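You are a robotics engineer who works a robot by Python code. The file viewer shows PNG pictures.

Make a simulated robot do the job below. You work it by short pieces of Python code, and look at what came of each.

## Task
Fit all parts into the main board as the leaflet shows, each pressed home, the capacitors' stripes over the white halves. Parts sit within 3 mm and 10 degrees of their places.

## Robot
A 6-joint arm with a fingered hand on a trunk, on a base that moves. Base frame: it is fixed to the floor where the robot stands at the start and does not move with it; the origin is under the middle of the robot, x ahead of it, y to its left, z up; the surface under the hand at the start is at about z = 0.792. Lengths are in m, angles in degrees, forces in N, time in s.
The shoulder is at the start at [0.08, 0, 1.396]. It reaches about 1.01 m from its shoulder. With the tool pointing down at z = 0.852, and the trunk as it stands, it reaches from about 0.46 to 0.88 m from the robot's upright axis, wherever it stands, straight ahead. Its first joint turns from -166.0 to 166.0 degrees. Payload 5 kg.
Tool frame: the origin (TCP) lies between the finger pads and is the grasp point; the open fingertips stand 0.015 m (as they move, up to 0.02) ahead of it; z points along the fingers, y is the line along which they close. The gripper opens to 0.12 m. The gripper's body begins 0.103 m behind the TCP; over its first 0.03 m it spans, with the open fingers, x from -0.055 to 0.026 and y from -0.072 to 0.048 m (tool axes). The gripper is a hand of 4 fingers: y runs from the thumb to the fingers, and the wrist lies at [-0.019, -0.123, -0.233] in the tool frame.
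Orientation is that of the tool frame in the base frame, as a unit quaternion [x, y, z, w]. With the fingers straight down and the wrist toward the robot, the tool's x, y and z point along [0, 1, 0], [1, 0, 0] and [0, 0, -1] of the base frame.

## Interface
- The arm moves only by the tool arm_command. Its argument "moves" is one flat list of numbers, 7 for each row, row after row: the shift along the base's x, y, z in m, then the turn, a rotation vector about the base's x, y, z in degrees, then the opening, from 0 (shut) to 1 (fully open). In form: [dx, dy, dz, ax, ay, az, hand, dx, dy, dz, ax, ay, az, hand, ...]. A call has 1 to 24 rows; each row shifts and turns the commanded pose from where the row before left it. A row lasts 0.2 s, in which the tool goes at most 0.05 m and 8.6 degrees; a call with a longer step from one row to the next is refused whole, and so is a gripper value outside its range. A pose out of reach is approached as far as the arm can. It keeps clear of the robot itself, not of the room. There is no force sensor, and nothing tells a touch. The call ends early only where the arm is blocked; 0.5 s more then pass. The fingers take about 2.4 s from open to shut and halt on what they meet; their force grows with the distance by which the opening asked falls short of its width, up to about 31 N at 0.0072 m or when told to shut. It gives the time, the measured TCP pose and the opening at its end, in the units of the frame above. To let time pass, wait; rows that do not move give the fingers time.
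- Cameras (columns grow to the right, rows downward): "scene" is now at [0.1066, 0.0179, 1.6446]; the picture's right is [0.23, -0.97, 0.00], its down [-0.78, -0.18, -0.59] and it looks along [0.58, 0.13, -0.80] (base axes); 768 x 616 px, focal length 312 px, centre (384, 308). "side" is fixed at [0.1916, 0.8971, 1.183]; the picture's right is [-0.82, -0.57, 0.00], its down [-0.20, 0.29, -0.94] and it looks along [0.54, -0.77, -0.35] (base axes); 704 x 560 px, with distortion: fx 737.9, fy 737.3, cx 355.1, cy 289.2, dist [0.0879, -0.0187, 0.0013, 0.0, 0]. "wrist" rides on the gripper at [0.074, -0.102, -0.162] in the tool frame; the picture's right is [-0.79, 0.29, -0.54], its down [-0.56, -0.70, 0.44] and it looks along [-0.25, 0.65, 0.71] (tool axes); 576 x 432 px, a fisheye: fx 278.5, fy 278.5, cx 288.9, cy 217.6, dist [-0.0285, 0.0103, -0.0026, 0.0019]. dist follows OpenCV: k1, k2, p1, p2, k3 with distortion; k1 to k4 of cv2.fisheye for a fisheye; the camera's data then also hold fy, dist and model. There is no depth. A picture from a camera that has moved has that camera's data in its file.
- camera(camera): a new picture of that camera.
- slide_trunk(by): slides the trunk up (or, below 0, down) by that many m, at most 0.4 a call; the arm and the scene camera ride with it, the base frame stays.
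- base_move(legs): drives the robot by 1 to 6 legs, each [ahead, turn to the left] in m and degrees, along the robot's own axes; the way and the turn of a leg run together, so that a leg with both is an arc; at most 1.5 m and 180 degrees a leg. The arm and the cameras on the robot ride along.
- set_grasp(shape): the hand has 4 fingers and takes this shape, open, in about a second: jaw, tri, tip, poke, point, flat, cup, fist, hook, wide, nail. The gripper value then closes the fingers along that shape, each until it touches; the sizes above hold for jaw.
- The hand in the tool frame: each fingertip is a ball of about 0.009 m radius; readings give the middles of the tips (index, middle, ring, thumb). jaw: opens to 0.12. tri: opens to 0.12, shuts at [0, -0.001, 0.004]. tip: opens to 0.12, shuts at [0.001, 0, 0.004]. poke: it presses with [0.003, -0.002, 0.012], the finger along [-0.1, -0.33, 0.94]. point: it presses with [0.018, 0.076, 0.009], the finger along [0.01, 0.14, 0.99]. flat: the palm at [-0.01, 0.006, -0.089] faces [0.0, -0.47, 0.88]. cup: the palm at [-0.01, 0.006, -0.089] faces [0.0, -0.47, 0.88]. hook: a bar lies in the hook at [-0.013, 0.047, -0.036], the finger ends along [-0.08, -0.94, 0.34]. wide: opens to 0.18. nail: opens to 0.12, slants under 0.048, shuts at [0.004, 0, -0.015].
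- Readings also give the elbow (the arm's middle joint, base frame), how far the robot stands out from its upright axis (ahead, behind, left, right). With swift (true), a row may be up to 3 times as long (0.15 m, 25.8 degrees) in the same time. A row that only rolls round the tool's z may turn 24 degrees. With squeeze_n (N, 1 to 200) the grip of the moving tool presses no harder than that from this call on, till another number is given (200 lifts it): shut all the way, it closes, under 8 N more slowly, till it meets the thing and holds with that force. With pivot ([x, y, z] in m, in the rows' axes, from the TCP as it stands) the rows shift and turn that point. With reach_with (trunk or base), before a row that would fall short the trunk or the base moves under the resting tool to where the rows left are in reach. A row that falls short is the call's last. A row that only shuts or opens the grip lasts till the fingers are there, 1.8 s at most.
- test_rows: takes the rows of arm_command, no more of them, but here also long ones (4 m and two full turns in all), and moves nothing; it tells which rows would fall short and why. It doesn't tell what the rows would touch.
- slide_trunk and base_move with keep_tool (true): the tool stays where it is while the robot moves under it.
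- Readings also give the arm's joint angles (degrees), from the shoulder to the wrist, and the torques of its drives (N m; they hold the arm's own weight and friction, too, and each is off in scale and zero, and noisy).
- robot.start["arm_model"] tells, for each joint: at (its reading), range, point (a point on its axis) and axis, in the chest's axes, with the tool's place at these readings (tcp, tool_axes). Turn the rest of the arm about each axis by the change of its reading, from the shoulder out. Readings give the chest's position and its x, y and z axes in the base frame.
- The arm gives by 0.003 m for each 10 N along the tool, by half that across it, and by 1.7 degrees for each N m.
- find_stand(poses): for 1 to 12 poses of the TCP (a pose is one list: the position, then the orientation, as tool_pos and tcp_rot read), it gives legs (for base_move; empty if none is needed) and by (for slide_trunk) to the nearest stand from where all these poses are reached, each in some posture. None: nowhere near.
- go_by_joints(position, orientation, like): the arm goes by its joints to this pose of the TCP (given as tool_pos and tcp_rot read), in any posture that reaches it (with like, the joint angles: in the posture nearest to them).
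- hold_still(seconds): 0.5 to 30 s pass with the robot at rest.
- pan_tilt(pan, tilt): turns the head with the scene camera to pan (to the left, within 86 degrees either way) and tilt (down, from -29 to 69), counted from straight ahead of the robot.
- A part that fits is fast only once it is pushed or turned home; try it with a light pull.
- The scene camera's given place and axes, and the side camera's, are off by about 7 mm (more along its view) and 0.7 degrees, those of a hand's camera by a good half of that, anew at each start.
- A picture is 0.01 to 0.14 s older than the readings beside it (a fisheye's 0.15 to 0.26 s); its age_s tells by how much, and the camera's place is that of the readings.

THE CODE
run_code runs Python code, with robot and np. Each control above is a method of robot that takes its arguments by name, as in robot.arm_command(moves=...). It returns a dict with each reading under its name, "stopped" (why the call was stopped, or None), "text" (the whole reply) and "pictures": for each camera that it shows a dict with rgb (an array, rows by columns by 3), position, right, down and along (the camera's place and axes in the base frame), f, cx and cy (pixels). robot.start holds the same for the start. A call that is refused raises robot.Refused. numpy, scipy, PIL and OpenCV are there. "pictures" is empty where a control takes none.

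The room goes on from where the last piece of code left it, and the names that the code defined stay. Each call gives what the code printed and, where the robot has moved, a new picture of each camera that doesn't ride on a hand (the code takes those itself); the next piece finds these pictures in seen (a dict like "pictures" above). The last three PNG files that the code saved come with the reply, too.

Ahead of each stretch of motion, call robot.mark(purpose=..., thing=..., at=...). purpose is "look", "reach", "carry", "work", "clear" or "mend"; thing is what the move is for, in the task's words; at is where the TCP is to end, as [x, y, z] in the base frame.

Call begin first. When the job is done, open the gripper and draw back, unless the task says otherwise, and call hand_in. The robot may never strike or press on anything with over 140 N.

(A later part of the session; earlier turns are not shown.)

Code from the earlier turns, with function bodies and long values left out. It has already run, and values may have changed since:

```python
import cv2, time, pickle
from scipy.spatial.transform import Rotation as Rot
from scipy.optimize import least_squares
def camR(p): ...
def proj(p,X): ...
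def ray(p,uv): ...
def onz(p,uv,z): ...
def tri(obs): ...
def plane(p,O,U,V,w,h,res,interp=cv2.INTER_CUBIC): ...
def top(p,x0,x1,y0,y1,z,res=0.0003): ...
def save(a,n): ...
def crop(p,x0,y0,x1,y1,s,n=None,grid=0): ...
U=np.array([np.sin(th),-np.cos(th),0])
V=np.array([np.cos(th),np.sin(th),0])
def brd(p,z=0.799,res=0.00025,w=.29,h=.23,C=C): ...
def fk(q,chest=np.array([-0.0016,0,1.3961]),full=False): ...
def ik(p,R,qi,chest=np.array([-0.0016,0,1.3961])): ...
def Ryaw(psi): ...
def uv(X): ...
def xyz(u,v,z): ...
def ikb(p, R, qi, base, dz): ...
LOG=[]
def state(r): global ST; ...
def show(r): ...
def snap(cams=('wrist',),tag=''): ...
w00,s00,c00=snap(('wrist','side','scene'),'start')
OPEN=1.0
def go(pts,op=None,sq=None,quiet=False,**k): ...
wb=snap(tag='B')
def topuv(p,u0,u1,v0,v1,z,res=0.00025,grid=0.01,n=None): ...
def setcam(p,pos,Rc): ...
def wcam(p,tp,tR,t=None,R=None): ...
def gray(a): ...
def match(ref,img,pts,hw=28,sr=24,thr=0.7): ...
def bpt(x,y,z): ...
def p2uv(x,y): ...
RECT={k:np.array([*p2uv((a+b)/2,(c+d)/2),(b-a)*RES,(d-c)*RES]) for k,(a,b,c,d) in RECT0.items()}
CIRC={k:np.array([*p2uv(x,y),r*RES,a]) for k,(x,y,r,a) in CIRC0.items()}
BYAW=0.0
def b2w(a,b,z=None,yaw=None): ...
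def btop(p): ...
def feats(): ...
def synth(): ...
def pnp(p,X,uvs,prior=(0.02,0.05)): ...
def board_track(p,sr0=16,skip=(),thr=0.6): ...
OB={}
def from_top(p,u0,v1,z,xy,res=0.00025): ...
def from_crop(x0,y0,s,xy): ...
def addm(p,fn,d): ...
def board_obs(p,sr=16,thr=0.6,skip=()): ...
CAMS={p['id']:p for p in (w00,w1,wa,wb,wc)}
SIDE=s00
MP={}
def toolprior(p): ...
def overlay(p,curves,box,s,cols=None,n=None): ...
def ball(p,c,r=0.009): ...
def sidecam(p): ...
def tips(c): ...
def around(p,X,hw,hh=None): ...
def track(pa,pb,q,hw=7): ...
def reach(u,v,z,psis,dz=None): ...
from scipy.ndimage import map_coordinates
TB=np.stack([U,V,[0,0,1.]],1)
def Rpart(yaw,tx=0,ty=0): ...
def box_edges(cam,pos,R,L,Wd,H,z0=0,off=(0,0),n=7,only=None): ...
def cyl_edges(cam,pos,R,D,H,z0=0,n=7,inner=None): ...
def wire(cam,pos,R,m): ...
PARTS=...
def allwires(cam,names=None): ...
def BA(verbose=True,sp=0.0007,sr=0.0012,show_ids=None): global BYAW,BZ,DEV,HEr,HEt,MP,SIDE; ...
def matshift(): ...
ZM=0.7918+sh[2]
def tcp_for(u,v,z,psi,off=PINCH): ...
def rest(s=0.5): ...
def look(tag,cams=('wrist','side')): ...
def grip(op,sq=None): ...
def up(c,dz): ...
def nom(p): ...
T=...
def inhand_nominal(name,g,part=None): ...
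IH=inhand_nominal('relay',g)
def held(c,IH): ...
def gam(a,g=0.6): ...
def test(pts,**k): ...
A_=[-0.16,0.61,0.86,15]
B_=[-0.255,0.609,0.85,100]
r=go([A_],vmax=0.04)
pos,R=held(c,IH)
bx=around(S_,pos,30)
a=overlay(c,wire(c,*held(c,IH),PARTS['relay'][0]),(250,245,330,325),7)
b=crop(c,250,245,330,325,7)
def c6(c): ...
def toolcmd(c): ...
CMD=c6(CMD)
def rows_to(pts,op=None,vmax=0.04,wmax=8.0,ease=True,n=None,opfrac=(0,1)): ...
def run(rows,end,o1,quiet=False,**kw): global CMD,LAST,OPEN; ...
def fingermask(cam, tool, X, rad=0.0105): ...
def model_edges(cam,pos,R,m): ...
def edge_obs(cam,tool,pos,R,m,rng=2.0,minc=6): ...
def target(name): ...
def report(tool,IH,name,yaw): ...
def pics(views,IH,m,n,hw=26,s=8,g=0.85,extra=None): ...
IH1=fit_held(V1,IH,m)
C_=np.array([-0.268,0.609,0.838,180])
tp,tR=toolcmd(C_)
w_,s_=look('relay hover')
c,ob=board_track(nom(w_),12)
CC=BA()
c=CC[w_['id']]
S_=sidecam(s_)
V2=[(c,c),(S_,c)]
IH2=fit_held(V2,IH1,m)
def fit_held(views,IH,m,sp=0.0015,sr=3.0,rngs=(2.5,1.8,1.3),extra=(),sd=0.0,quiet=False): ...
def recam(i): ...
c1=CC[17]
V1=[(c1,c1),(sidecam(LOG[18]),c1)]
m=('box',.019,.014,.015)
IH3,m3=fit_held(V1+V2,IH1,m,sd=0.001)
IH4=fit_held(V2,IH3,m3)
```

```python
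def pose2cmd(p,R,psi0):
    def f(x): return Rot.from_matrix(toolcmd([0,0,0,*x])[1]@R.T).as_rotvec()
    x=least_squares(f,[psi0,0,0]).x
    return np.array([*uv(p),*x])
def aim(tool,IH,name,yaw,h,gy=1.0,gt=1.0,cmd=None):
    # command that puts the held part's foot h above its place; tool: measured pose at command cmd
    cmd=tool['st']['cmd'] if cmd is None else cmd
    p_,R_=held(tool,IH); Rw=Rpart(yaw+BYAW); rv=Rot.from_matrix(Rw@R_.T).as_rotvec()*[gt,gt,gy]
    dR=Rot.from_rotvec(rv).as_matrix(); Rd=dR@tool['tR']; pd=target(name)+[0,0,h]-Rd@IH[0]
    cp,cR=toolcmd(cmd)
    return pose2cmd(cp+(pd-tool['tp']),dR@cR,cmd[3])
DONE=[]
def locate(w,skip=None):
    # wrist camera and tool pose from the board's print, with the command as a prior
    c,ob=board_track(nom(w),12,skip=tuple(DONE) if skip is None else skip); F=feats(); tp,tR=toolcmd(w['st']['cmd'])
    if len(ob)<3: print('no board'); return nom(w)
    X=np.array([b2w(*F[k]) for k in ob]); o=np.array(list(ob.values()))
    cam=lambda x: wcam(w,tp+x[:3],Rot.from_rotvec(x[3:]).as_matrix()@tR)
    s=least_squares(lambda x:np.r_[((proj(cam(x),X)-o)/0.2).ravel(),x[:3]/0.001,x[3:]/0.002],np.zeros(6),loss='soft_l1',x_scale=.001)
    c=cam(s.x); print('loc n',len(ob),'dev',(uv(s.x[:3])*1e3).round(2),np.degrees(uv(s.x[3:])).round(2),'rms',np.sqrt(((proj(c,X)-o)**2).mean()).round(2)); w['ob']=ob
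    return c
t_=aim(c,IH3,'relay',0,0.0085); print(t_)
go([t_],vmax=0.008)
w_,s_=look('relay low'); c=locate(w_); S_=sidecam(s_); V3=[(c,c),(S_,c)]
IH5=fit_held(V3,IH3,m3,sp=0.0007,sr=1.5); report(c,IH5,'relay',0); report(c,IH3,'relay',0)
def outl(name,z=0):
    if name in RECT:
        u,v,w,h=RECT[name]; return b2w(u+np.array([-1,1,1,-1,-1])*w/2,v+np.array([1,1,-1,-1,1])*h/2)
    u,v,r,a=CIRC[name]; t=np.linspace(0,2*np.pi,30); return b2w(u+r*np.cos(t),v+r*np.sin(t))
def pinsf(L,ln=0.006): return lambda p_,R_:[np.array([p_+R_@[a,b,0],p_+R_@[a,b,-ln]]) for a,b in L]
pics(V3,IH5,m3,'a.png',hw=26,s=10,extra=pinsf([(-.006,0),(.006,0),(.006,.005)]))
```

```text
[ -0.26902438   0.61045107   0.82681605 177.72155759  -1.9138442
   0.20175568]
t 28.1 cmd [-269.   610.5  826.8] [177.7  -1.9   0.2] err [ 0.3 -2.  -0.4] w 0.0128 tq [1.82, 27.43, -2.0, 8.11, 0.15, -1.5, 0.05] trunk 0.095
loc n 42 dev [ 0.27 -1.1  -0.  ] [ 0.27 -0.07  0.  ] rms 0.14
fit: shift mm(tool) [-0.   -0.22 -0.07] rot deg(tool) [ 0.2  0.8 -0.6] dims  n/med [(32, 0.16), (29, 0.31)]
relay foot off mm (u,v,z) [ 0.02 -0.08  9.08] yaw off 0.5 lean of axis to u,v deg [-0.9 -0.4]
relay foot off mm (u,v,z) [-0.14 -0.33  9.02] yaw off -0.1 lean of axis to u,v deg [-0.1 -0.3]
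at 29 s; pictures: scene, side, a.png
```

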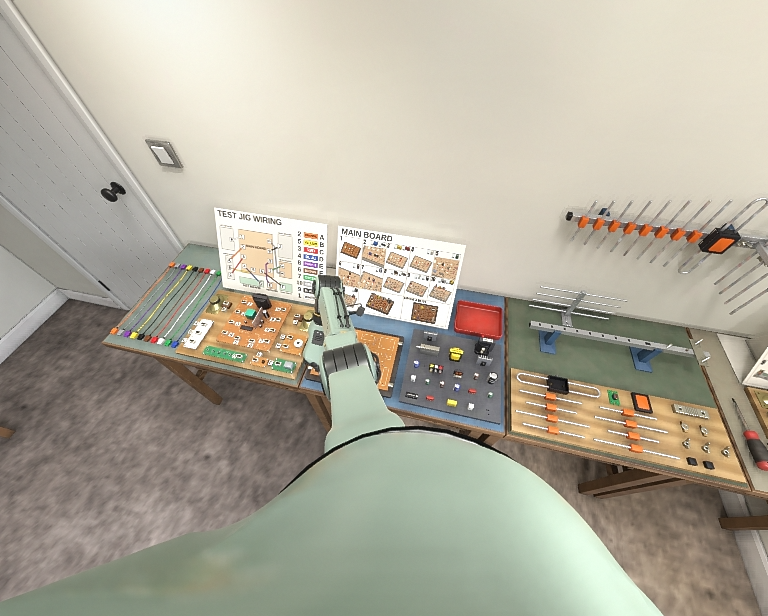

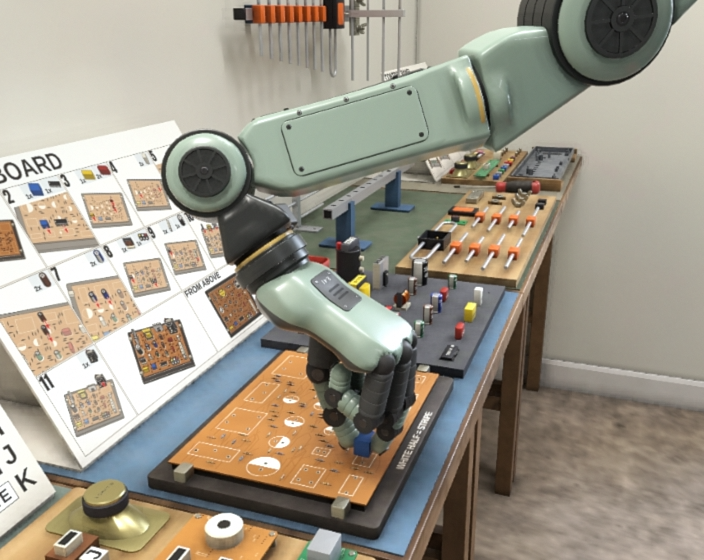

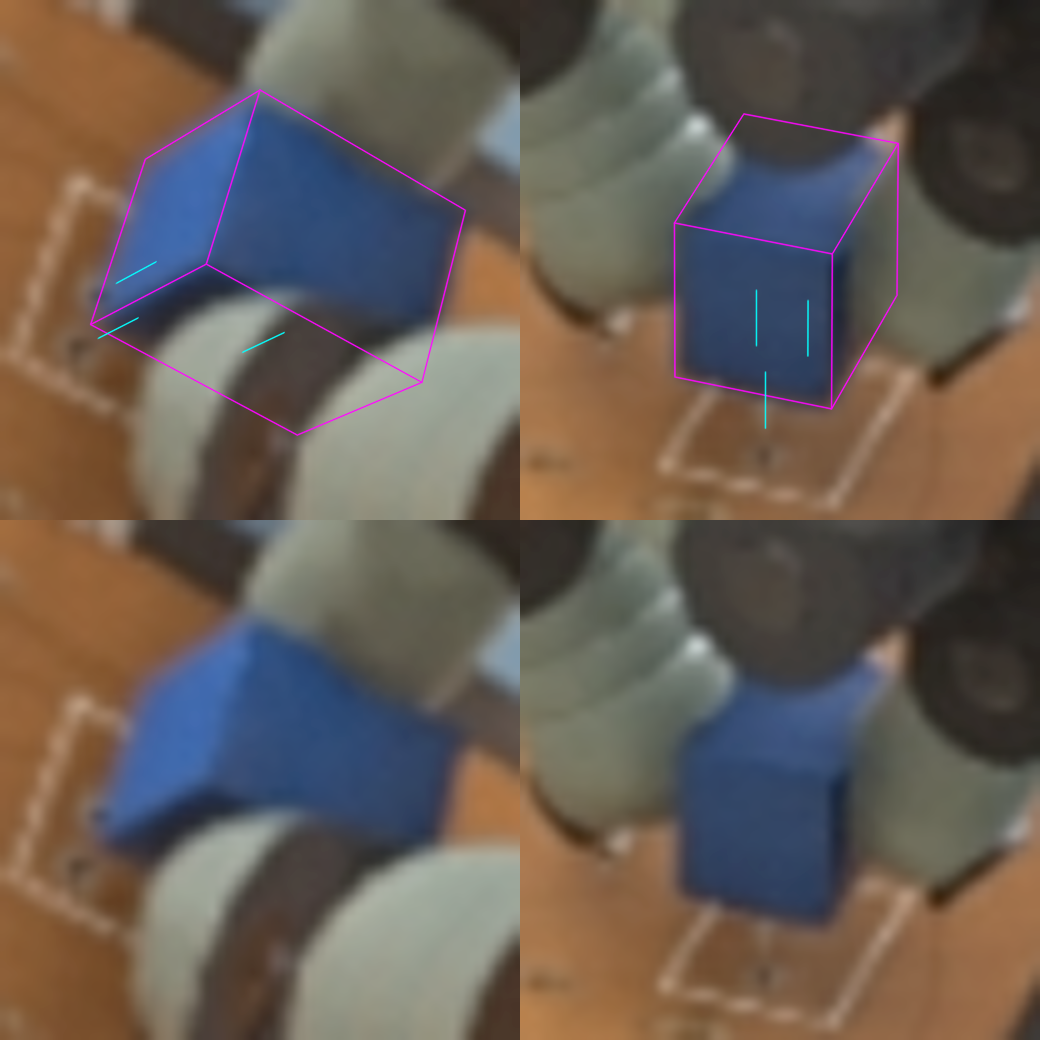

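```python
robot.mark(purpose='work',thing='blue relay',at=xyz(*up(CMD,-0.011)[:3]).tolist())
t_=up(CMD,-0.0100)+[0,0.0002,0,0,0,0]
go([t_],vmax=0.003)
w_,s_=look('relay in'); print(ST['width'],ST['fingertips'],ST['joint torques']); c=locate(w_); S_=sidecam(s_); V4=[(c,c),(S_,c)]
IH6=fit_held(V4,IH5,m3,sp=0.001,sr=2); report(c,IH6,'relay',0)
pics(V4,IH6,m3,'a.png',hw=26,s=10)
```

```text
t 30.0 cmd [-269.   610.7  816.8] [177.7  -1.9   0.2] err [-1.  -0.5  1.3] w 0.0121 tq [2.33, 24.95, -1.9, 7.07, -0.6, -0.48, -0.05] trunk 0.095
0.012 [[0.0024, 0.0126, 0.0043], [-0.0109, -0.0026, -0.0704], [-0.0324, -0.0044, -0.0784], [0.0, -0.0149, 0.0029]] [2.62, 25.7, -2.02, 7.31, -0.39, -0.55, -0.07]
loc n 39 dev [-0.22 -1.1   2.24] [ 0.27 -0.07  0.05] rms 0.13
fit: shift mm(tool) [-0.25  0.78  0.29] rot deg(tool) [-0.4  2.   0.1] dims  n/med [(32, 0.1), (28, 0.44)]
relay foot off mm (u,v,z) [-0.36 -0.74  1.07] yaw off 0.5 lean of axis to u,v deg [-2.9 -0. ]
at 30 s; pictures: scene, side, a.png
```

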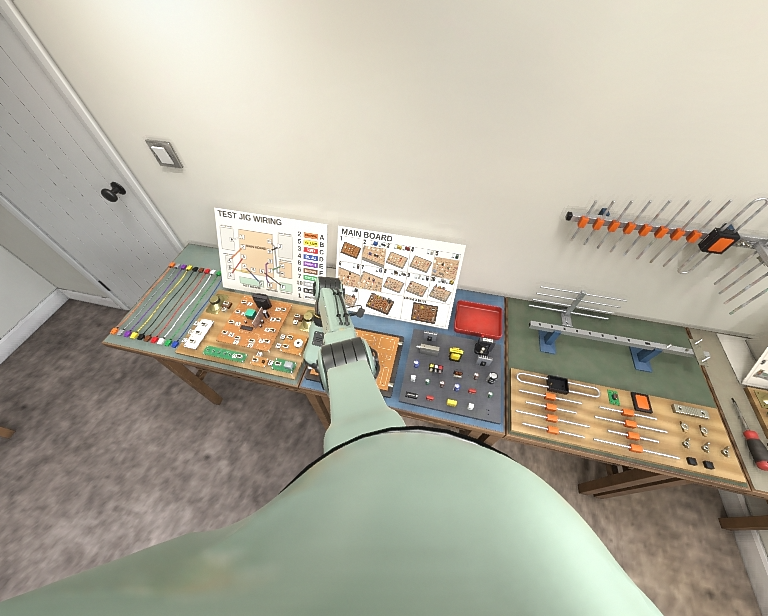

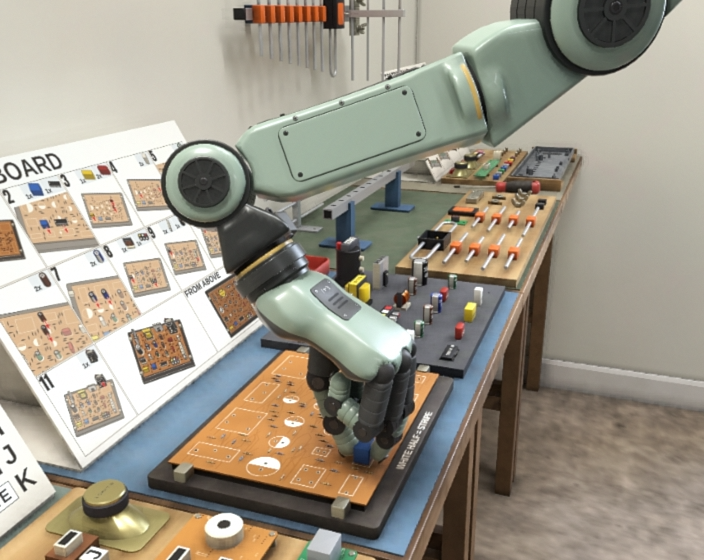

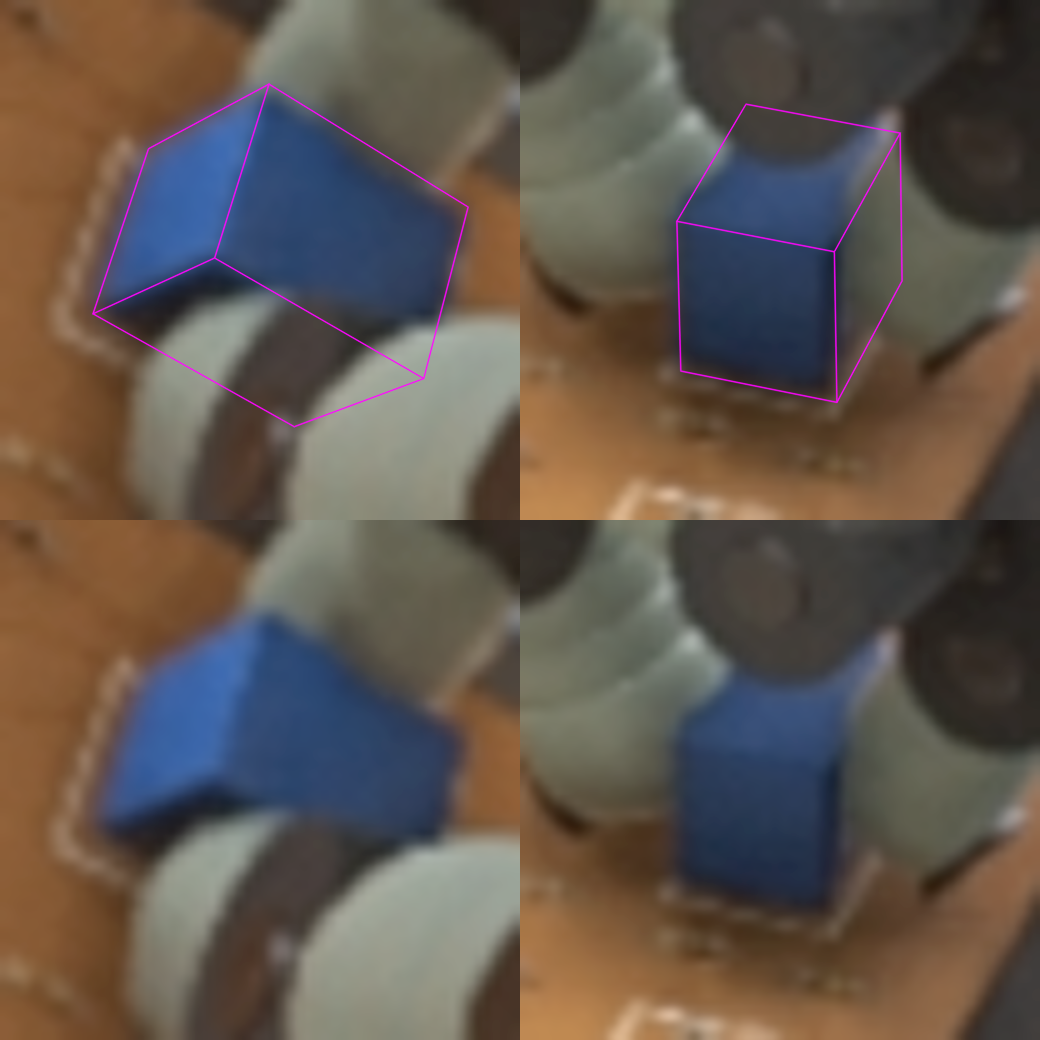

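```python
go([up(CMD,-0.003)],vmax=0.0015)
w5,s5=look('relay pressed'); print(ST['width'],ST['fingertips'],ST['joint torques']); c=locate(w5); S_=sidecam(s5); V5=[(c,c),(S_,c)]
IH7=fit_held(V5,IH6,m3,sp=0.001,sr=2); report(c,IH7,'relay',0)
pics(V4+V5,IH7,m3,'a.png',hw=22,s=8)
```

```text
t 31.3 cmd [-269.   610.7  813.8] [177.7  -1.9   0.2] err [-1.5 -1.5  2.9] w 0.0118 tq [2.47, 23.37, -1.96, 7.16, -0.52, 0.07, -0.18] trunk 0.095
0.0118 [[0.0024, 0.0126, 0.0043], [-0.0109, -0.0026, -0.0704], [-0.0324, -0.0044, -0.0784], [0.0, -0.0149, 0.0029]] [2.51, 23.86, -1.82, 6.95, -0.43, 0.12, -0.21]
loc n 39 dev [ 0.02 -0.84  3.89] [ 0.35 -0.1   0.03] rms 0.13
fit: shift mm(tool) [ 0.52 -0.3  -0.68] rot deg(tool) [ 0.8  0.2 -0. ] dims  n/med [(34, 0.1), (31, 0.38)]
relay foot off mm (u,v,z) [ 0.46 -0.02  0.39] yaw off 0.5 lean of axis to u,v deg [-3.1 -0.9]
at 32 s; pictures: scene, side, a.png
```

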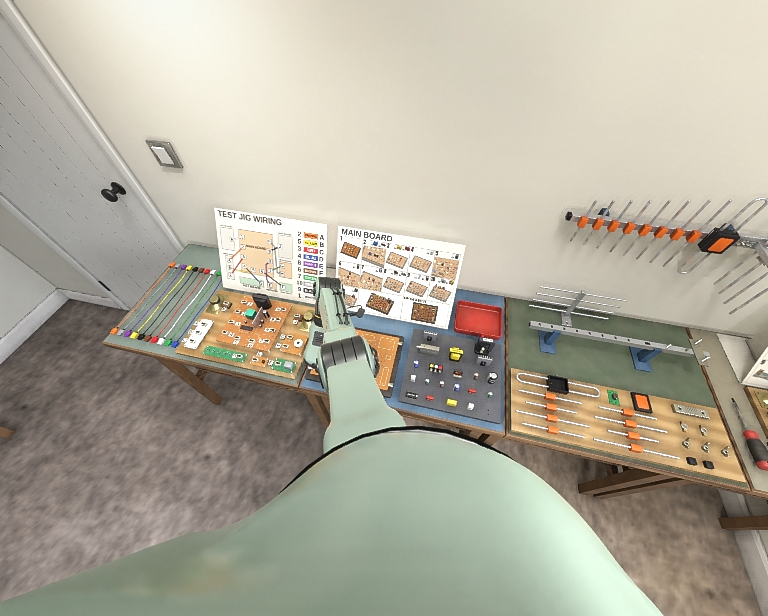

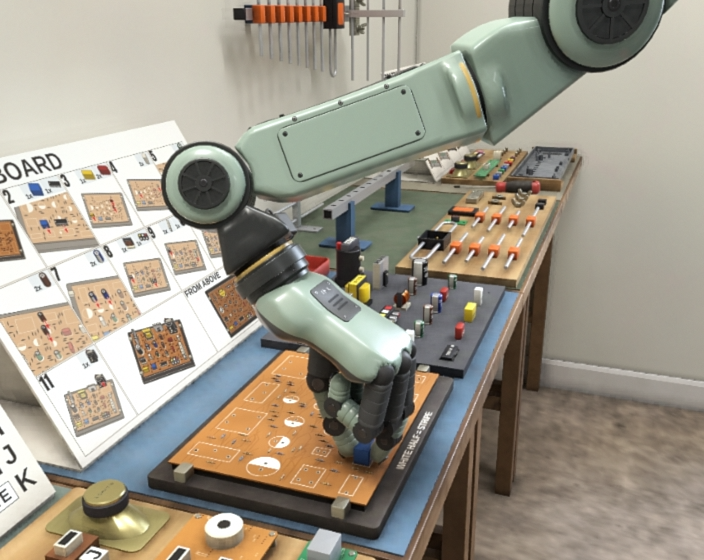

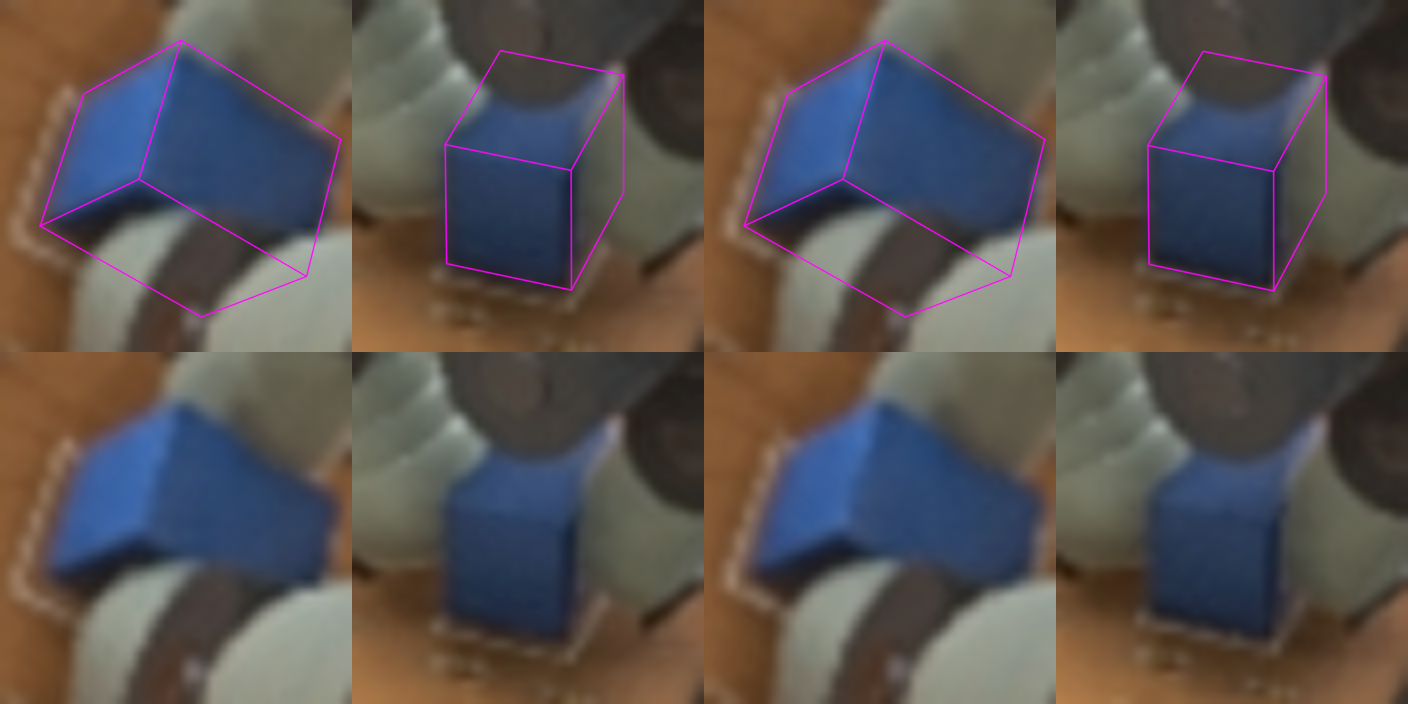

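```python
go([up(CMD,0.0039+0.002)],vmax=0.002,sq=5)
w6,s6=look('relay pulled'); print(ST['width'],ST['fingertips'],ST['joint torques']); c=locate(w6); S_=sidecam(s6); V6=[(c,c),(S_,c)]
def to_tool(c,p_,R_): return c['tR'].T@(p_-c['tp']),c['tR'].T@R_
seat=held(V5[0][1],IH7)
IH8=fit_held(V6,to_tool(c,*seat),m3,sp=0.001,sr=2); report(c,IH8,'relay',0)
def side_pair(L,X,n,hw=24,s=10,g=.8):
    bx=around(SIDE,X,hw); save(np.hstack([gam(crop(p,*bx,s),g) for p in L]),n)
side_pair([s_,s5,s6],seat[0]+[0,0,.006],'a.png',20,11)
```

```text
t 33.1 cmd [-269.   610.7  819.7] [177.7  -1.9   0.2] err [-0.9 -1.1 -0.7] w 0.0113 tq [2.37, 29.01, -1.93, 8.07, 0.02, -1.49, -0.01] trunk 0.095
0.0112 [[0.002, 0.0141, 0.005], [-0.0113, -0.003, -0.0684], [-0.0332, -0.0048, -0.0772], [0.0002, -0.0164, 0.0028]] [2.44, 28.31, -1.98, 8.53, 0.11, -1.53, 0.05]
loc n 38 dev [-0.01 -1.05 -0.65] [ 0.26 -0.08  0.02] rms 0.13
fit: shift mm(tool) [-0.08 -0.28 -0.04] rot deg(tool) [-1.8  0.4  0.4] dims  n/med [(37, 0.12), (31, 0.22)]
relay foot off mm (u,v,z) [ 0.46 -0.09  0.43] yaw off 0.2 lean of axis to u,v deg [-3.4  1. ]
at 34 s; pictures: scene, side, a.png
```

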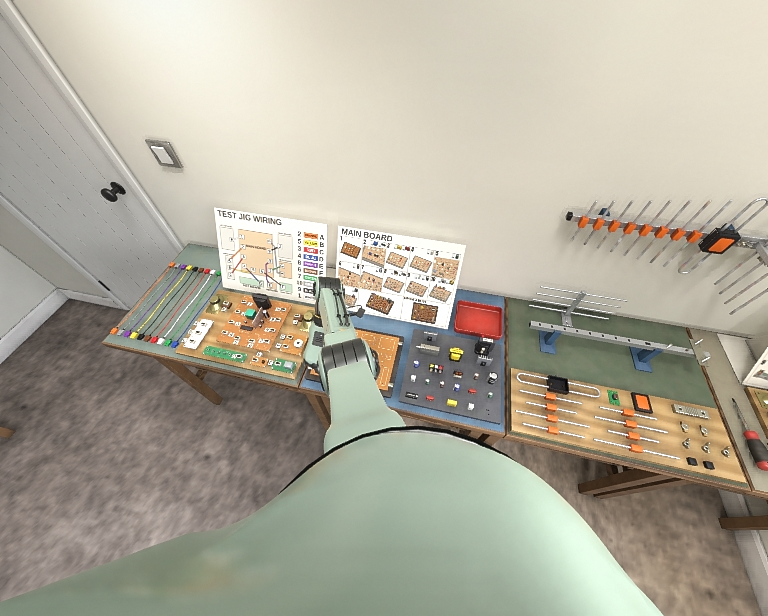

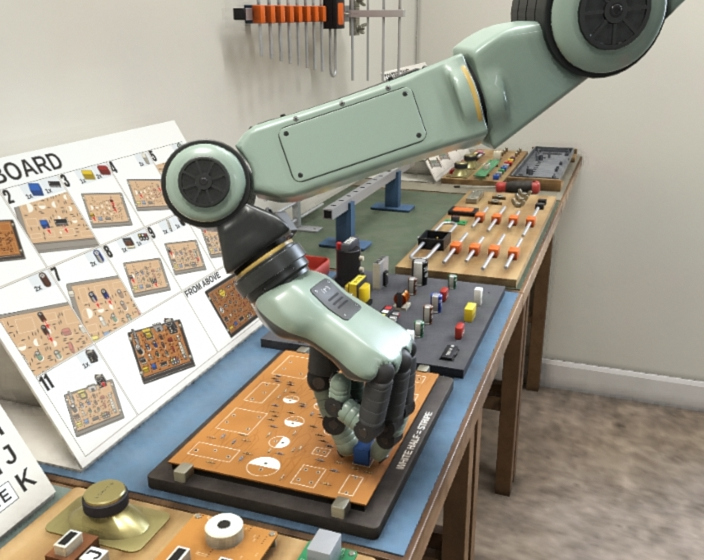

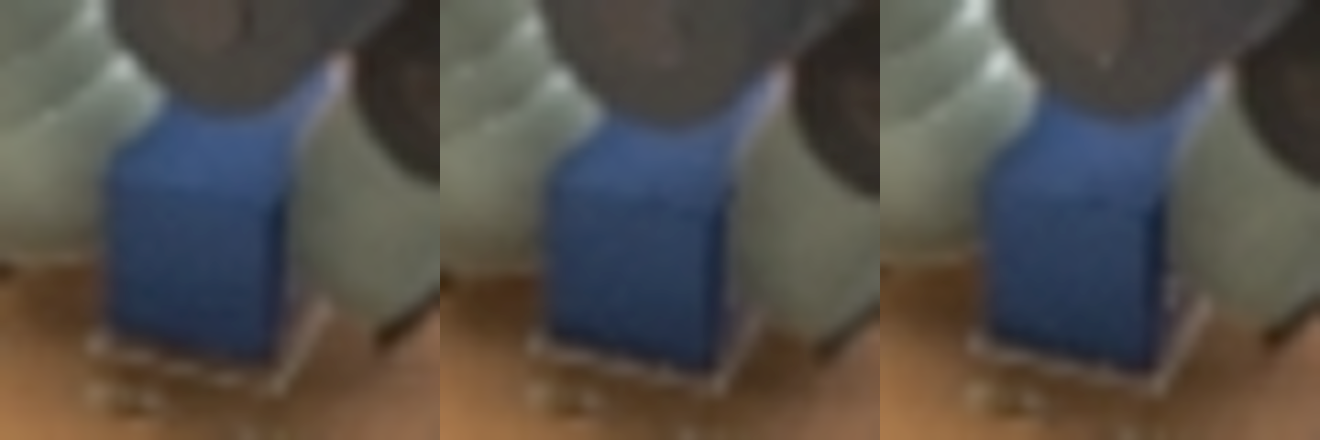

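```python
go([up(CMD,0.002)],vmax=0.002)
w7,s7=look('relay pulled2'); print(ST['width'],ST['fingertips'],ST['joint torques']); c=locate(w7); S_=sidecam(s7); V7=[(c,c),(S_,c)]
IH9=fit_held(V7,to_tool(c,*seat),m3,sp=0.001,sr=2); report(c,IH9,'relay',0)
side_pair([s5,s6,s7],seat[0]+[0,0,.006],'a.png',20,11)
```

```text
t 34.2 cmd [-269.   610.7  821.7] [177.7  -1.9   0.2] err [-1.2 -1.8 -2.7] w 0.0112 tq [2.3, 29.75, -1.88, 8.55, 0.39, -1.9, 0.05] trunk 0.095
0.0112 [[0.002, 0.0141, 0.005], [-0.0113, -0.003, -0.0684], [-0.0332, -0.0048, -0.0772], [0.0002, -0.0166, 0.004]] [2.21, 29.95, -1.89, 8.67, 0.37, -1.93, 0.08]
loc n 39 dev [-0.01 -1.11 -1.8 ] [ 0.24 -0.06  0.01] rms 0.14
fit: shift mm(tool) [ 0.01 -0.6  -0.13] rot deg(tool) [-2.4  0.1  1.3] dims  n/med [(37, 0.13), (32, 0.19)]
relay foot off mm (u,v,z) [0.5  0.09 0.5 ] yaw off -0.7 lean of axis to u,v deg [-3.2  1.6]
at 35 s; pictures: scene, side, a.png
```

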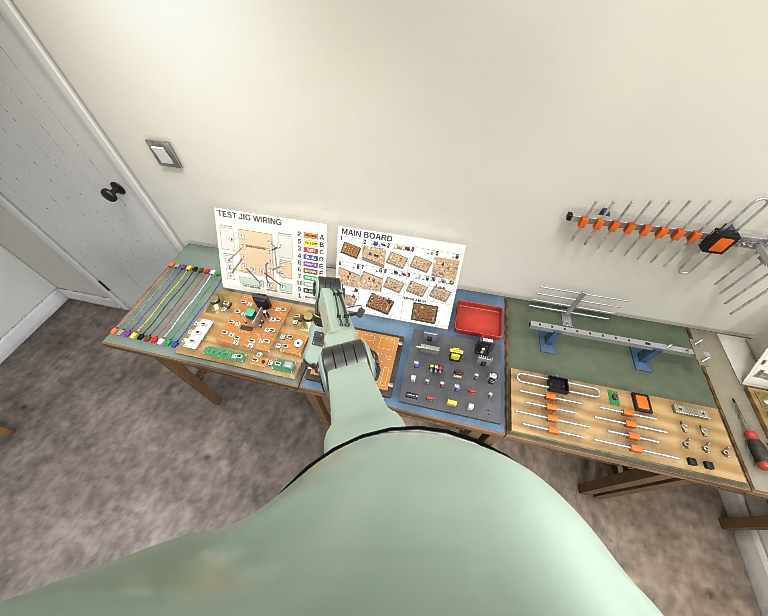

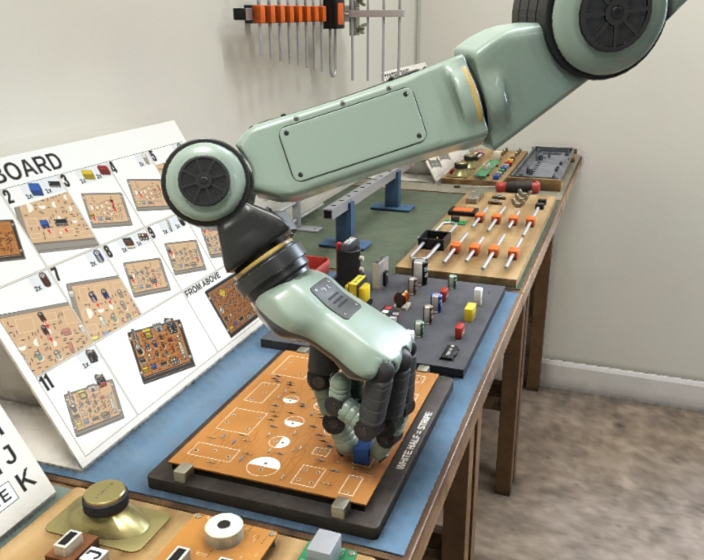

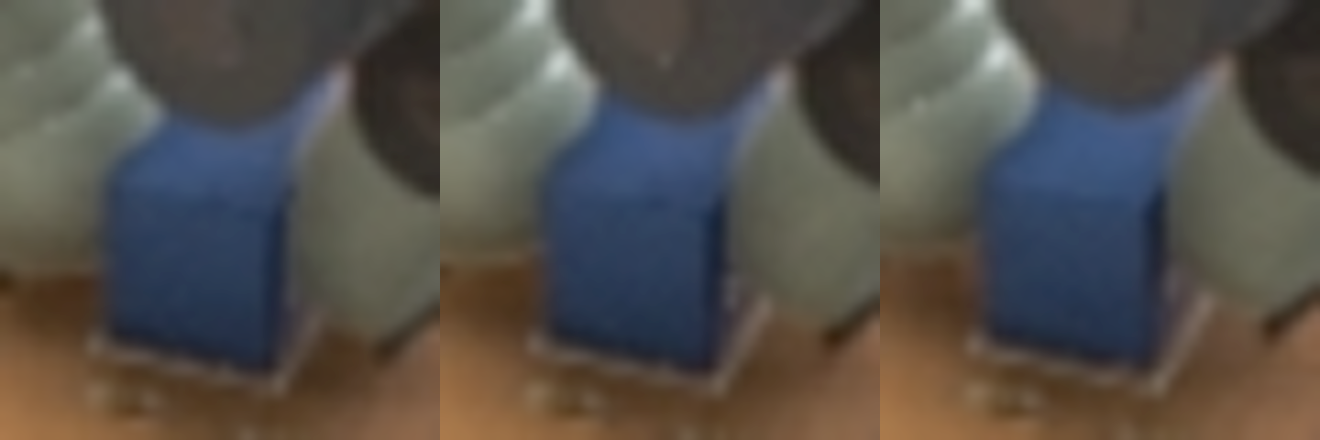

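```python
DONE.append('relay')
for dz in (0.068,0.09,0.11): print(dz,[reach(-.219,.611,z,[180],dz)[0] for z in (0.797,0.815,0.83)])
robot.mark(purpose='clear',thing='blue relay',at=xyz(-.24,.607,.86).tolist())
grip(0.24,20)
go([up(CMD,0.02),[-0.235,0.607,0.86,140]],vmax=0.02)
robot.mark(purpose='reach',thing='chip',at=xyz(-.003,.592,.79).tolist())
r=robot.set_grasp(shape='nail'); OPEN=1.0; print(r['fingertips'])
go([-0.003,0.592,0.835,0],op=0.225,opfrac=(0,0.8))
w_,s_=look('ic hover'); print(ST['width'],ST['fingertips'])
c=nom(w_); T=tips(c); S_=sidecam(s_)
bx=around(S_,(T[0]+T[3])/2-[0,0,.01],45); save(np.hstack([overlay(S_,[ball(S_,T[i]) for i in (0,3)],bx,7),crop(S_,*bx,7)]),'a.png')
crop(w_,0,0,576,432,2,'b.png')
```

```text
0.068 [(180, np.float64(0.0), [-26.0, 35.0, 41.0, 16.0, -109.0, -153.0]), (180, np.float64(0.0), [-26.0, 33.0, 47.0, 17.0, -113.0, -152.0]), (180, np.float64(0.0282), [-26.0, 33.0, 48.0, 17.0, -115.0, -151.0])]
0.09 [(180, np.float64(0.0), [-26.0, 38.0, 32.0, 16.0, -103.0, -155.0]), (180, np.float64(0.0), [-26.0, 35.0, 40.0, 16.0, -108.0, -154.0]), (180, np.float64(0.0), [-26.0, 34.0, 45.0, 16.0, -112.0, -152.0])]
0.11 [(180, np.float64(0.0049), [-26.0, 45.0, 12.0, 15.0, -91.0, -158.0]), (180, np.float64(0.0), [-26.0, 38.0, 30.0, 16.0, -102.0, -155.0]), (180, np.float64(0.0), [-26.0, 36.0, 38.0, 16.0, -107.0, -154.0])]
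t 36.6 cmd [-269.   610.7  821.7] [177.7  -1.9   0.2] err [-0.9 -0.6 -0.9] w 0.0273 tq [2.19, 27.08, -1.85, 7.99, 0.07, -1.61, 0.05] trunk 0.095
Traceback (most recent call last):
  File "code31", line 6, in <module>
    go([up(CMD,0.02),[-0.235,0.607,0.86,140]],vmax=0.02)
    ~~^^^^^^^^^^^^^^^^^^^^^^^^^^^^^^^^^^^^^^^^^^^^^^^^^^
  File "code8", line 33, in go
    if np.ndim(pts)==1: pts=[pts]
       ~~~~~~~^^^^^
ValueError: setting an array element with a sequence. The requested array has an inhomogeneous shape after 1 dimensions. The detected shape was (2,) + inhomogeneous part.
at 37 s; pictures: scene, side
```

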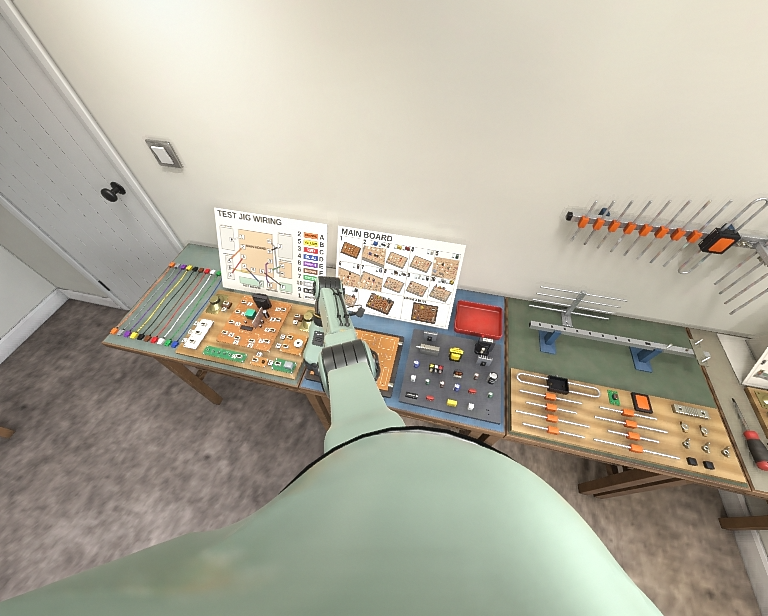

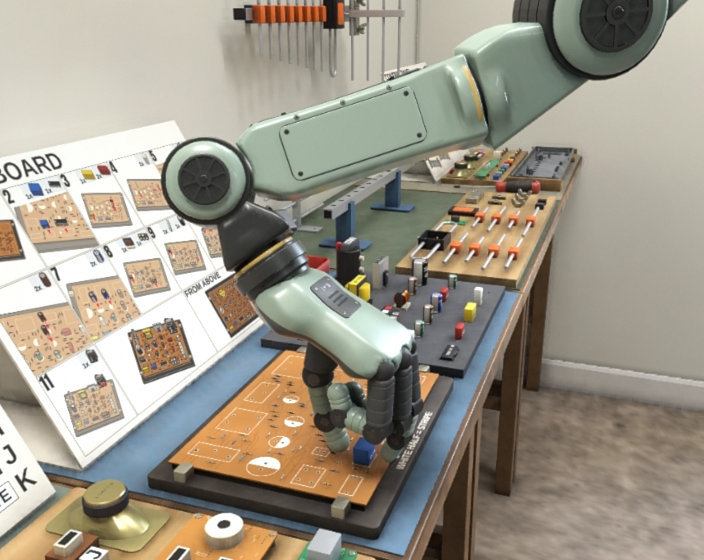

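```python
def go(pts,op=None,sq=None,quiet=False,**k):
    if np.isscalar(pts[0]): pts=[pts]
    rows,end,o1=rows_to(pts,op,**k)
    return run(rows,end,o1,quiet,**({'squeeze_n':sq} if sq else {}))
go([up(CMD,0.02),[-0.235,0.607,0.86,140]],vmax=0.02)
robot.mark(purpose='reach',thing='chip',at=xyz(-.003,.592,.79).tolist())
r=robot.slide_trunk(by=0.018,keep_tool=True); show(r); DZ=r['chest position'][2]-1.3961; print(DZ)
r=robot.set_grasp(shape='nail'); OPEN=1.0; print(r['fingertips'])
go([-0.003,0.592,0.835,0],op=0.225,opfrac=(0,0.8))
w_,s_=look('ic hover'); print(ST['width'],ST['fingertips'])
c=nom(w_); T=tips(c); S_=sidecam(s_)
bx=around(S_,(T[0]+T[3])/2-[0,0,.01],45); save(np.hstack([overlay(S_,[ball(S_,T[i]) for i in (0,3)],bx,7),crop(S_,*bx,7)]),'a.png')
crop(w_,0,0,576,432,2,'b.png')
```

```text
t 38.4 cmd [-235.  607.  860.] [140.   0.   0.] err [-0.4 -2.7 -1.7] w 0.0273 tq [2.12, 21.83, -2.08, 9.06, 0.65, -1.01, 0.07] trunk 0.095
t 39.4 uvz [-0.2357  0.6045  0.8578] w 0.0273 stop None q [-20.4, 23.5, 0.0, 67.3, 33.3, -108.0, -113.6]
0.08650000000000002
[[0.0002, 0.0677, 0.0027], [-0.0107, -0.0044, -0.0553], [-0.0332, -0.0078, -0.0664], [-0.0002, -0.0678, 0.0037]]
t 44.6 cmd [ -3. 592. 835.] [0. 0. 0.] err [-0.  -2.1 -1.1] w 0.028 tq [2.68, 6.56, -1.95, 11.26, -0.31, 0.98, 0.09] trunk 0.077
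0.028 [[0.0039, 0.0228, -0.0152], [-0.0122, -0.0041, -0.0556], [-0.0329, -0.0082, -0.0652], [0.0034, -0.0239, -0.0178]]
at 45 s; pictures: scene, side, a.png, b.png
```

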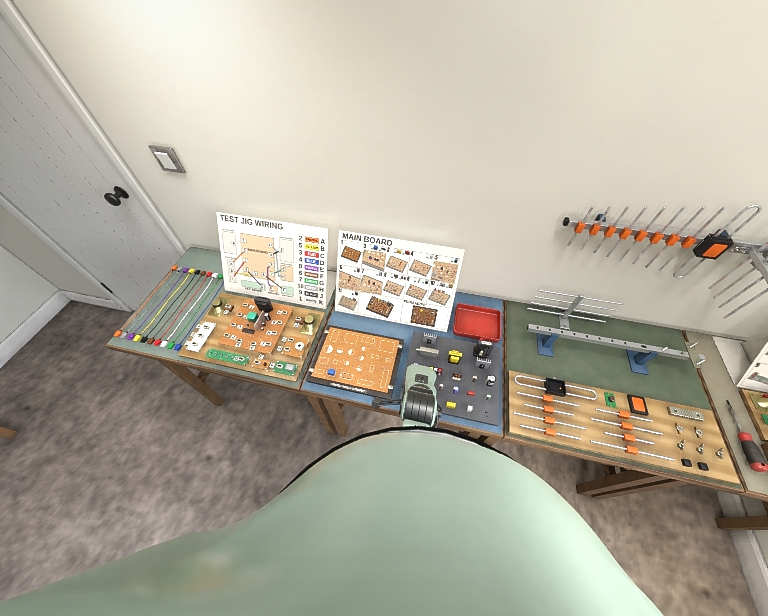

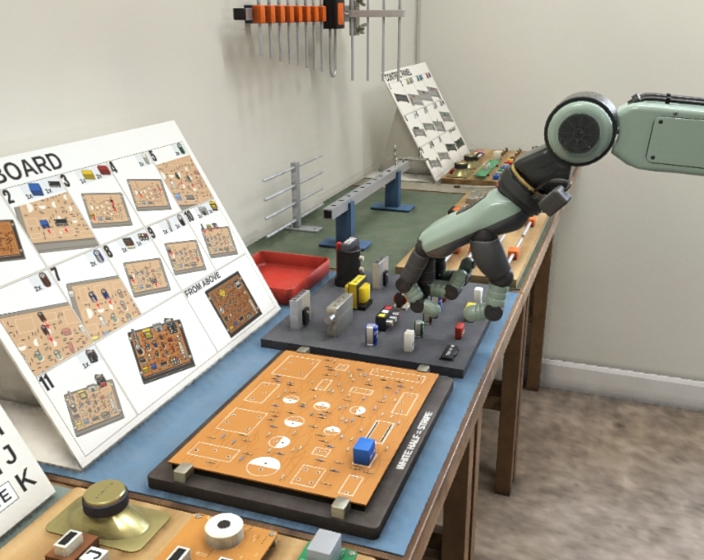

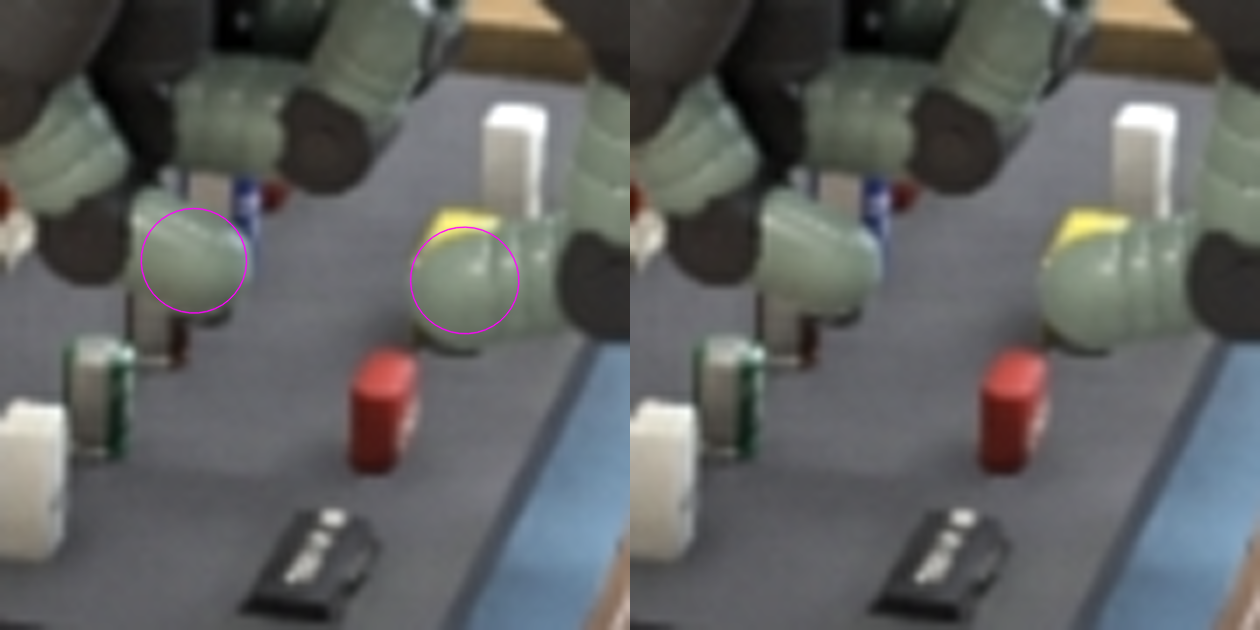

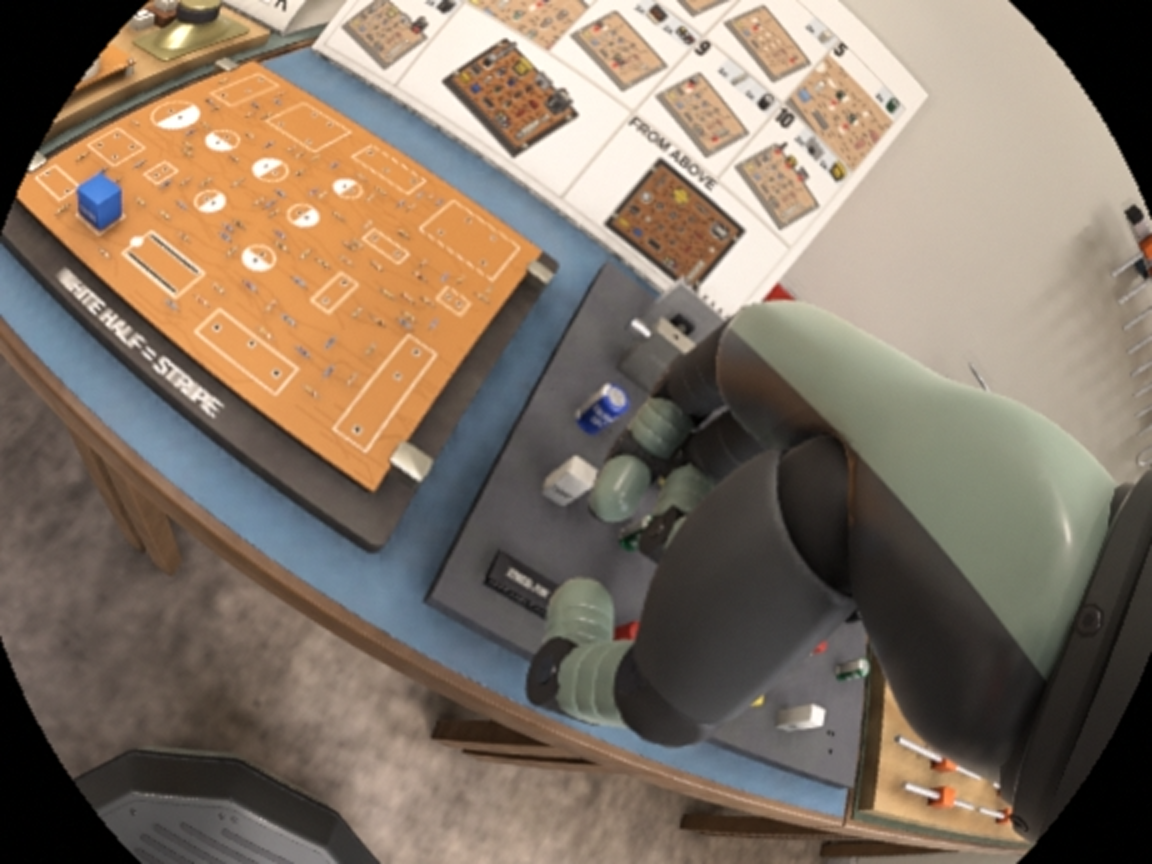

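```python
c=locate(w_); T=tips(c)
def on_toolx(cam,tool,px,x):
    d=ray(cam,px)[0]; o=tool['tR'].T@(cam['position']-tool['tp']); d=tool['tR'].T@d; return o+d*(x-o[0])/d[0]
for nm,xy,x in [('idx knuckle',(85,237),.015),('idx link outer',(8,165),.008),('mid knuckle',(325,143),-.002),('mid knuckle bottom',(325,193),-.002),('mid dip',(150,130),-.002),('thumb knuckle',(612,285),.012),('idx nail tip',(231,314),.004),('idx nail low',(205,325),.008),('thumb nail',(445,350),.006)]:
    print(nm,(on_toolx(S_,c,from_crop(bx[0],bx[1],7,xy),x)*1000).round(1))
OB[w_['id']]=w_['ob']; CAMS[w_['id']]=w_; CC=BA(show_ids=3); c=CC[w_['id']]
sh=matshift(); print(sh*1000)
for k in PARTS: PARTS[k][1]+=sh[0]; PARTS[k][2]+=sh[1]
ZM+=sh[2]; MPold={k:v.copy() for k,v in MP.items()}
a=overlay(c,allwires(c,['ic','whiteA']),(230,195,350,315),6); 
b=gam(topuv(CC[wb['id']],-.033,.027,.562,.622,ZM+0.0045,res=0.06/720),.6)
save(np.hstack([gam(a,.7),b]),'a.png')
save(np.hstack([gam(topuv(c,-.033,.027,.562,.622,ZM+0.0045,res=0.06/720),.6),gam(crop(s00,430,330,470,370,18),.6)]),'b.png')
```

```text
loc n 58 dev [-1.46 -1.31  0.05] [0.   0.01 0.05] rms 0.09
idx knuckle [ 15.   40.1 -22.1]
idx link outer [  8.   55.9 -30.7]
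mid knuckle [ -2.    3.  -37.8]
mid knuckle bottom [ -2.    2.7 -28.8]
mid dip [ -2.   33.6 -36.4]
thumb knuckle [ 12.  -48.9 -24.3]
idx nail tip [ 4.  16.8 -6.8]
idx nail low [ 8.  20.3 -5.8]
thumb nail [  6.  -20.8  -6.2]
HE dt mm [1.19 5.63 1.4 ] [0.4  0.42 0.38] dr [-0.02  0.11 -0.31] side [ 0.7 -3.8  1.7] [ 0.21 -0.11  0.13] yaw,z 0.145 0.8027 0.0005
17 relay transit dev mm [-0.73  0.6  -0.44] deg [ 0.09  0.03 -0.13] rms [('b', 42, 0.11)]
19 relay hover dev mm [ 0.34 -0.84 -0.53] deg [-0.03  0.03  0.07] rms [('b', 44, 0.12)]
31 ic hover dev mm [-1.03 -0.95  0.09] deg [-0.    0.01  0.04] rms [('b', 58, 0.08)]
[0.8970395  0.70093328 0.22510242]
at 45 s; pictures: a.png, b.png
```

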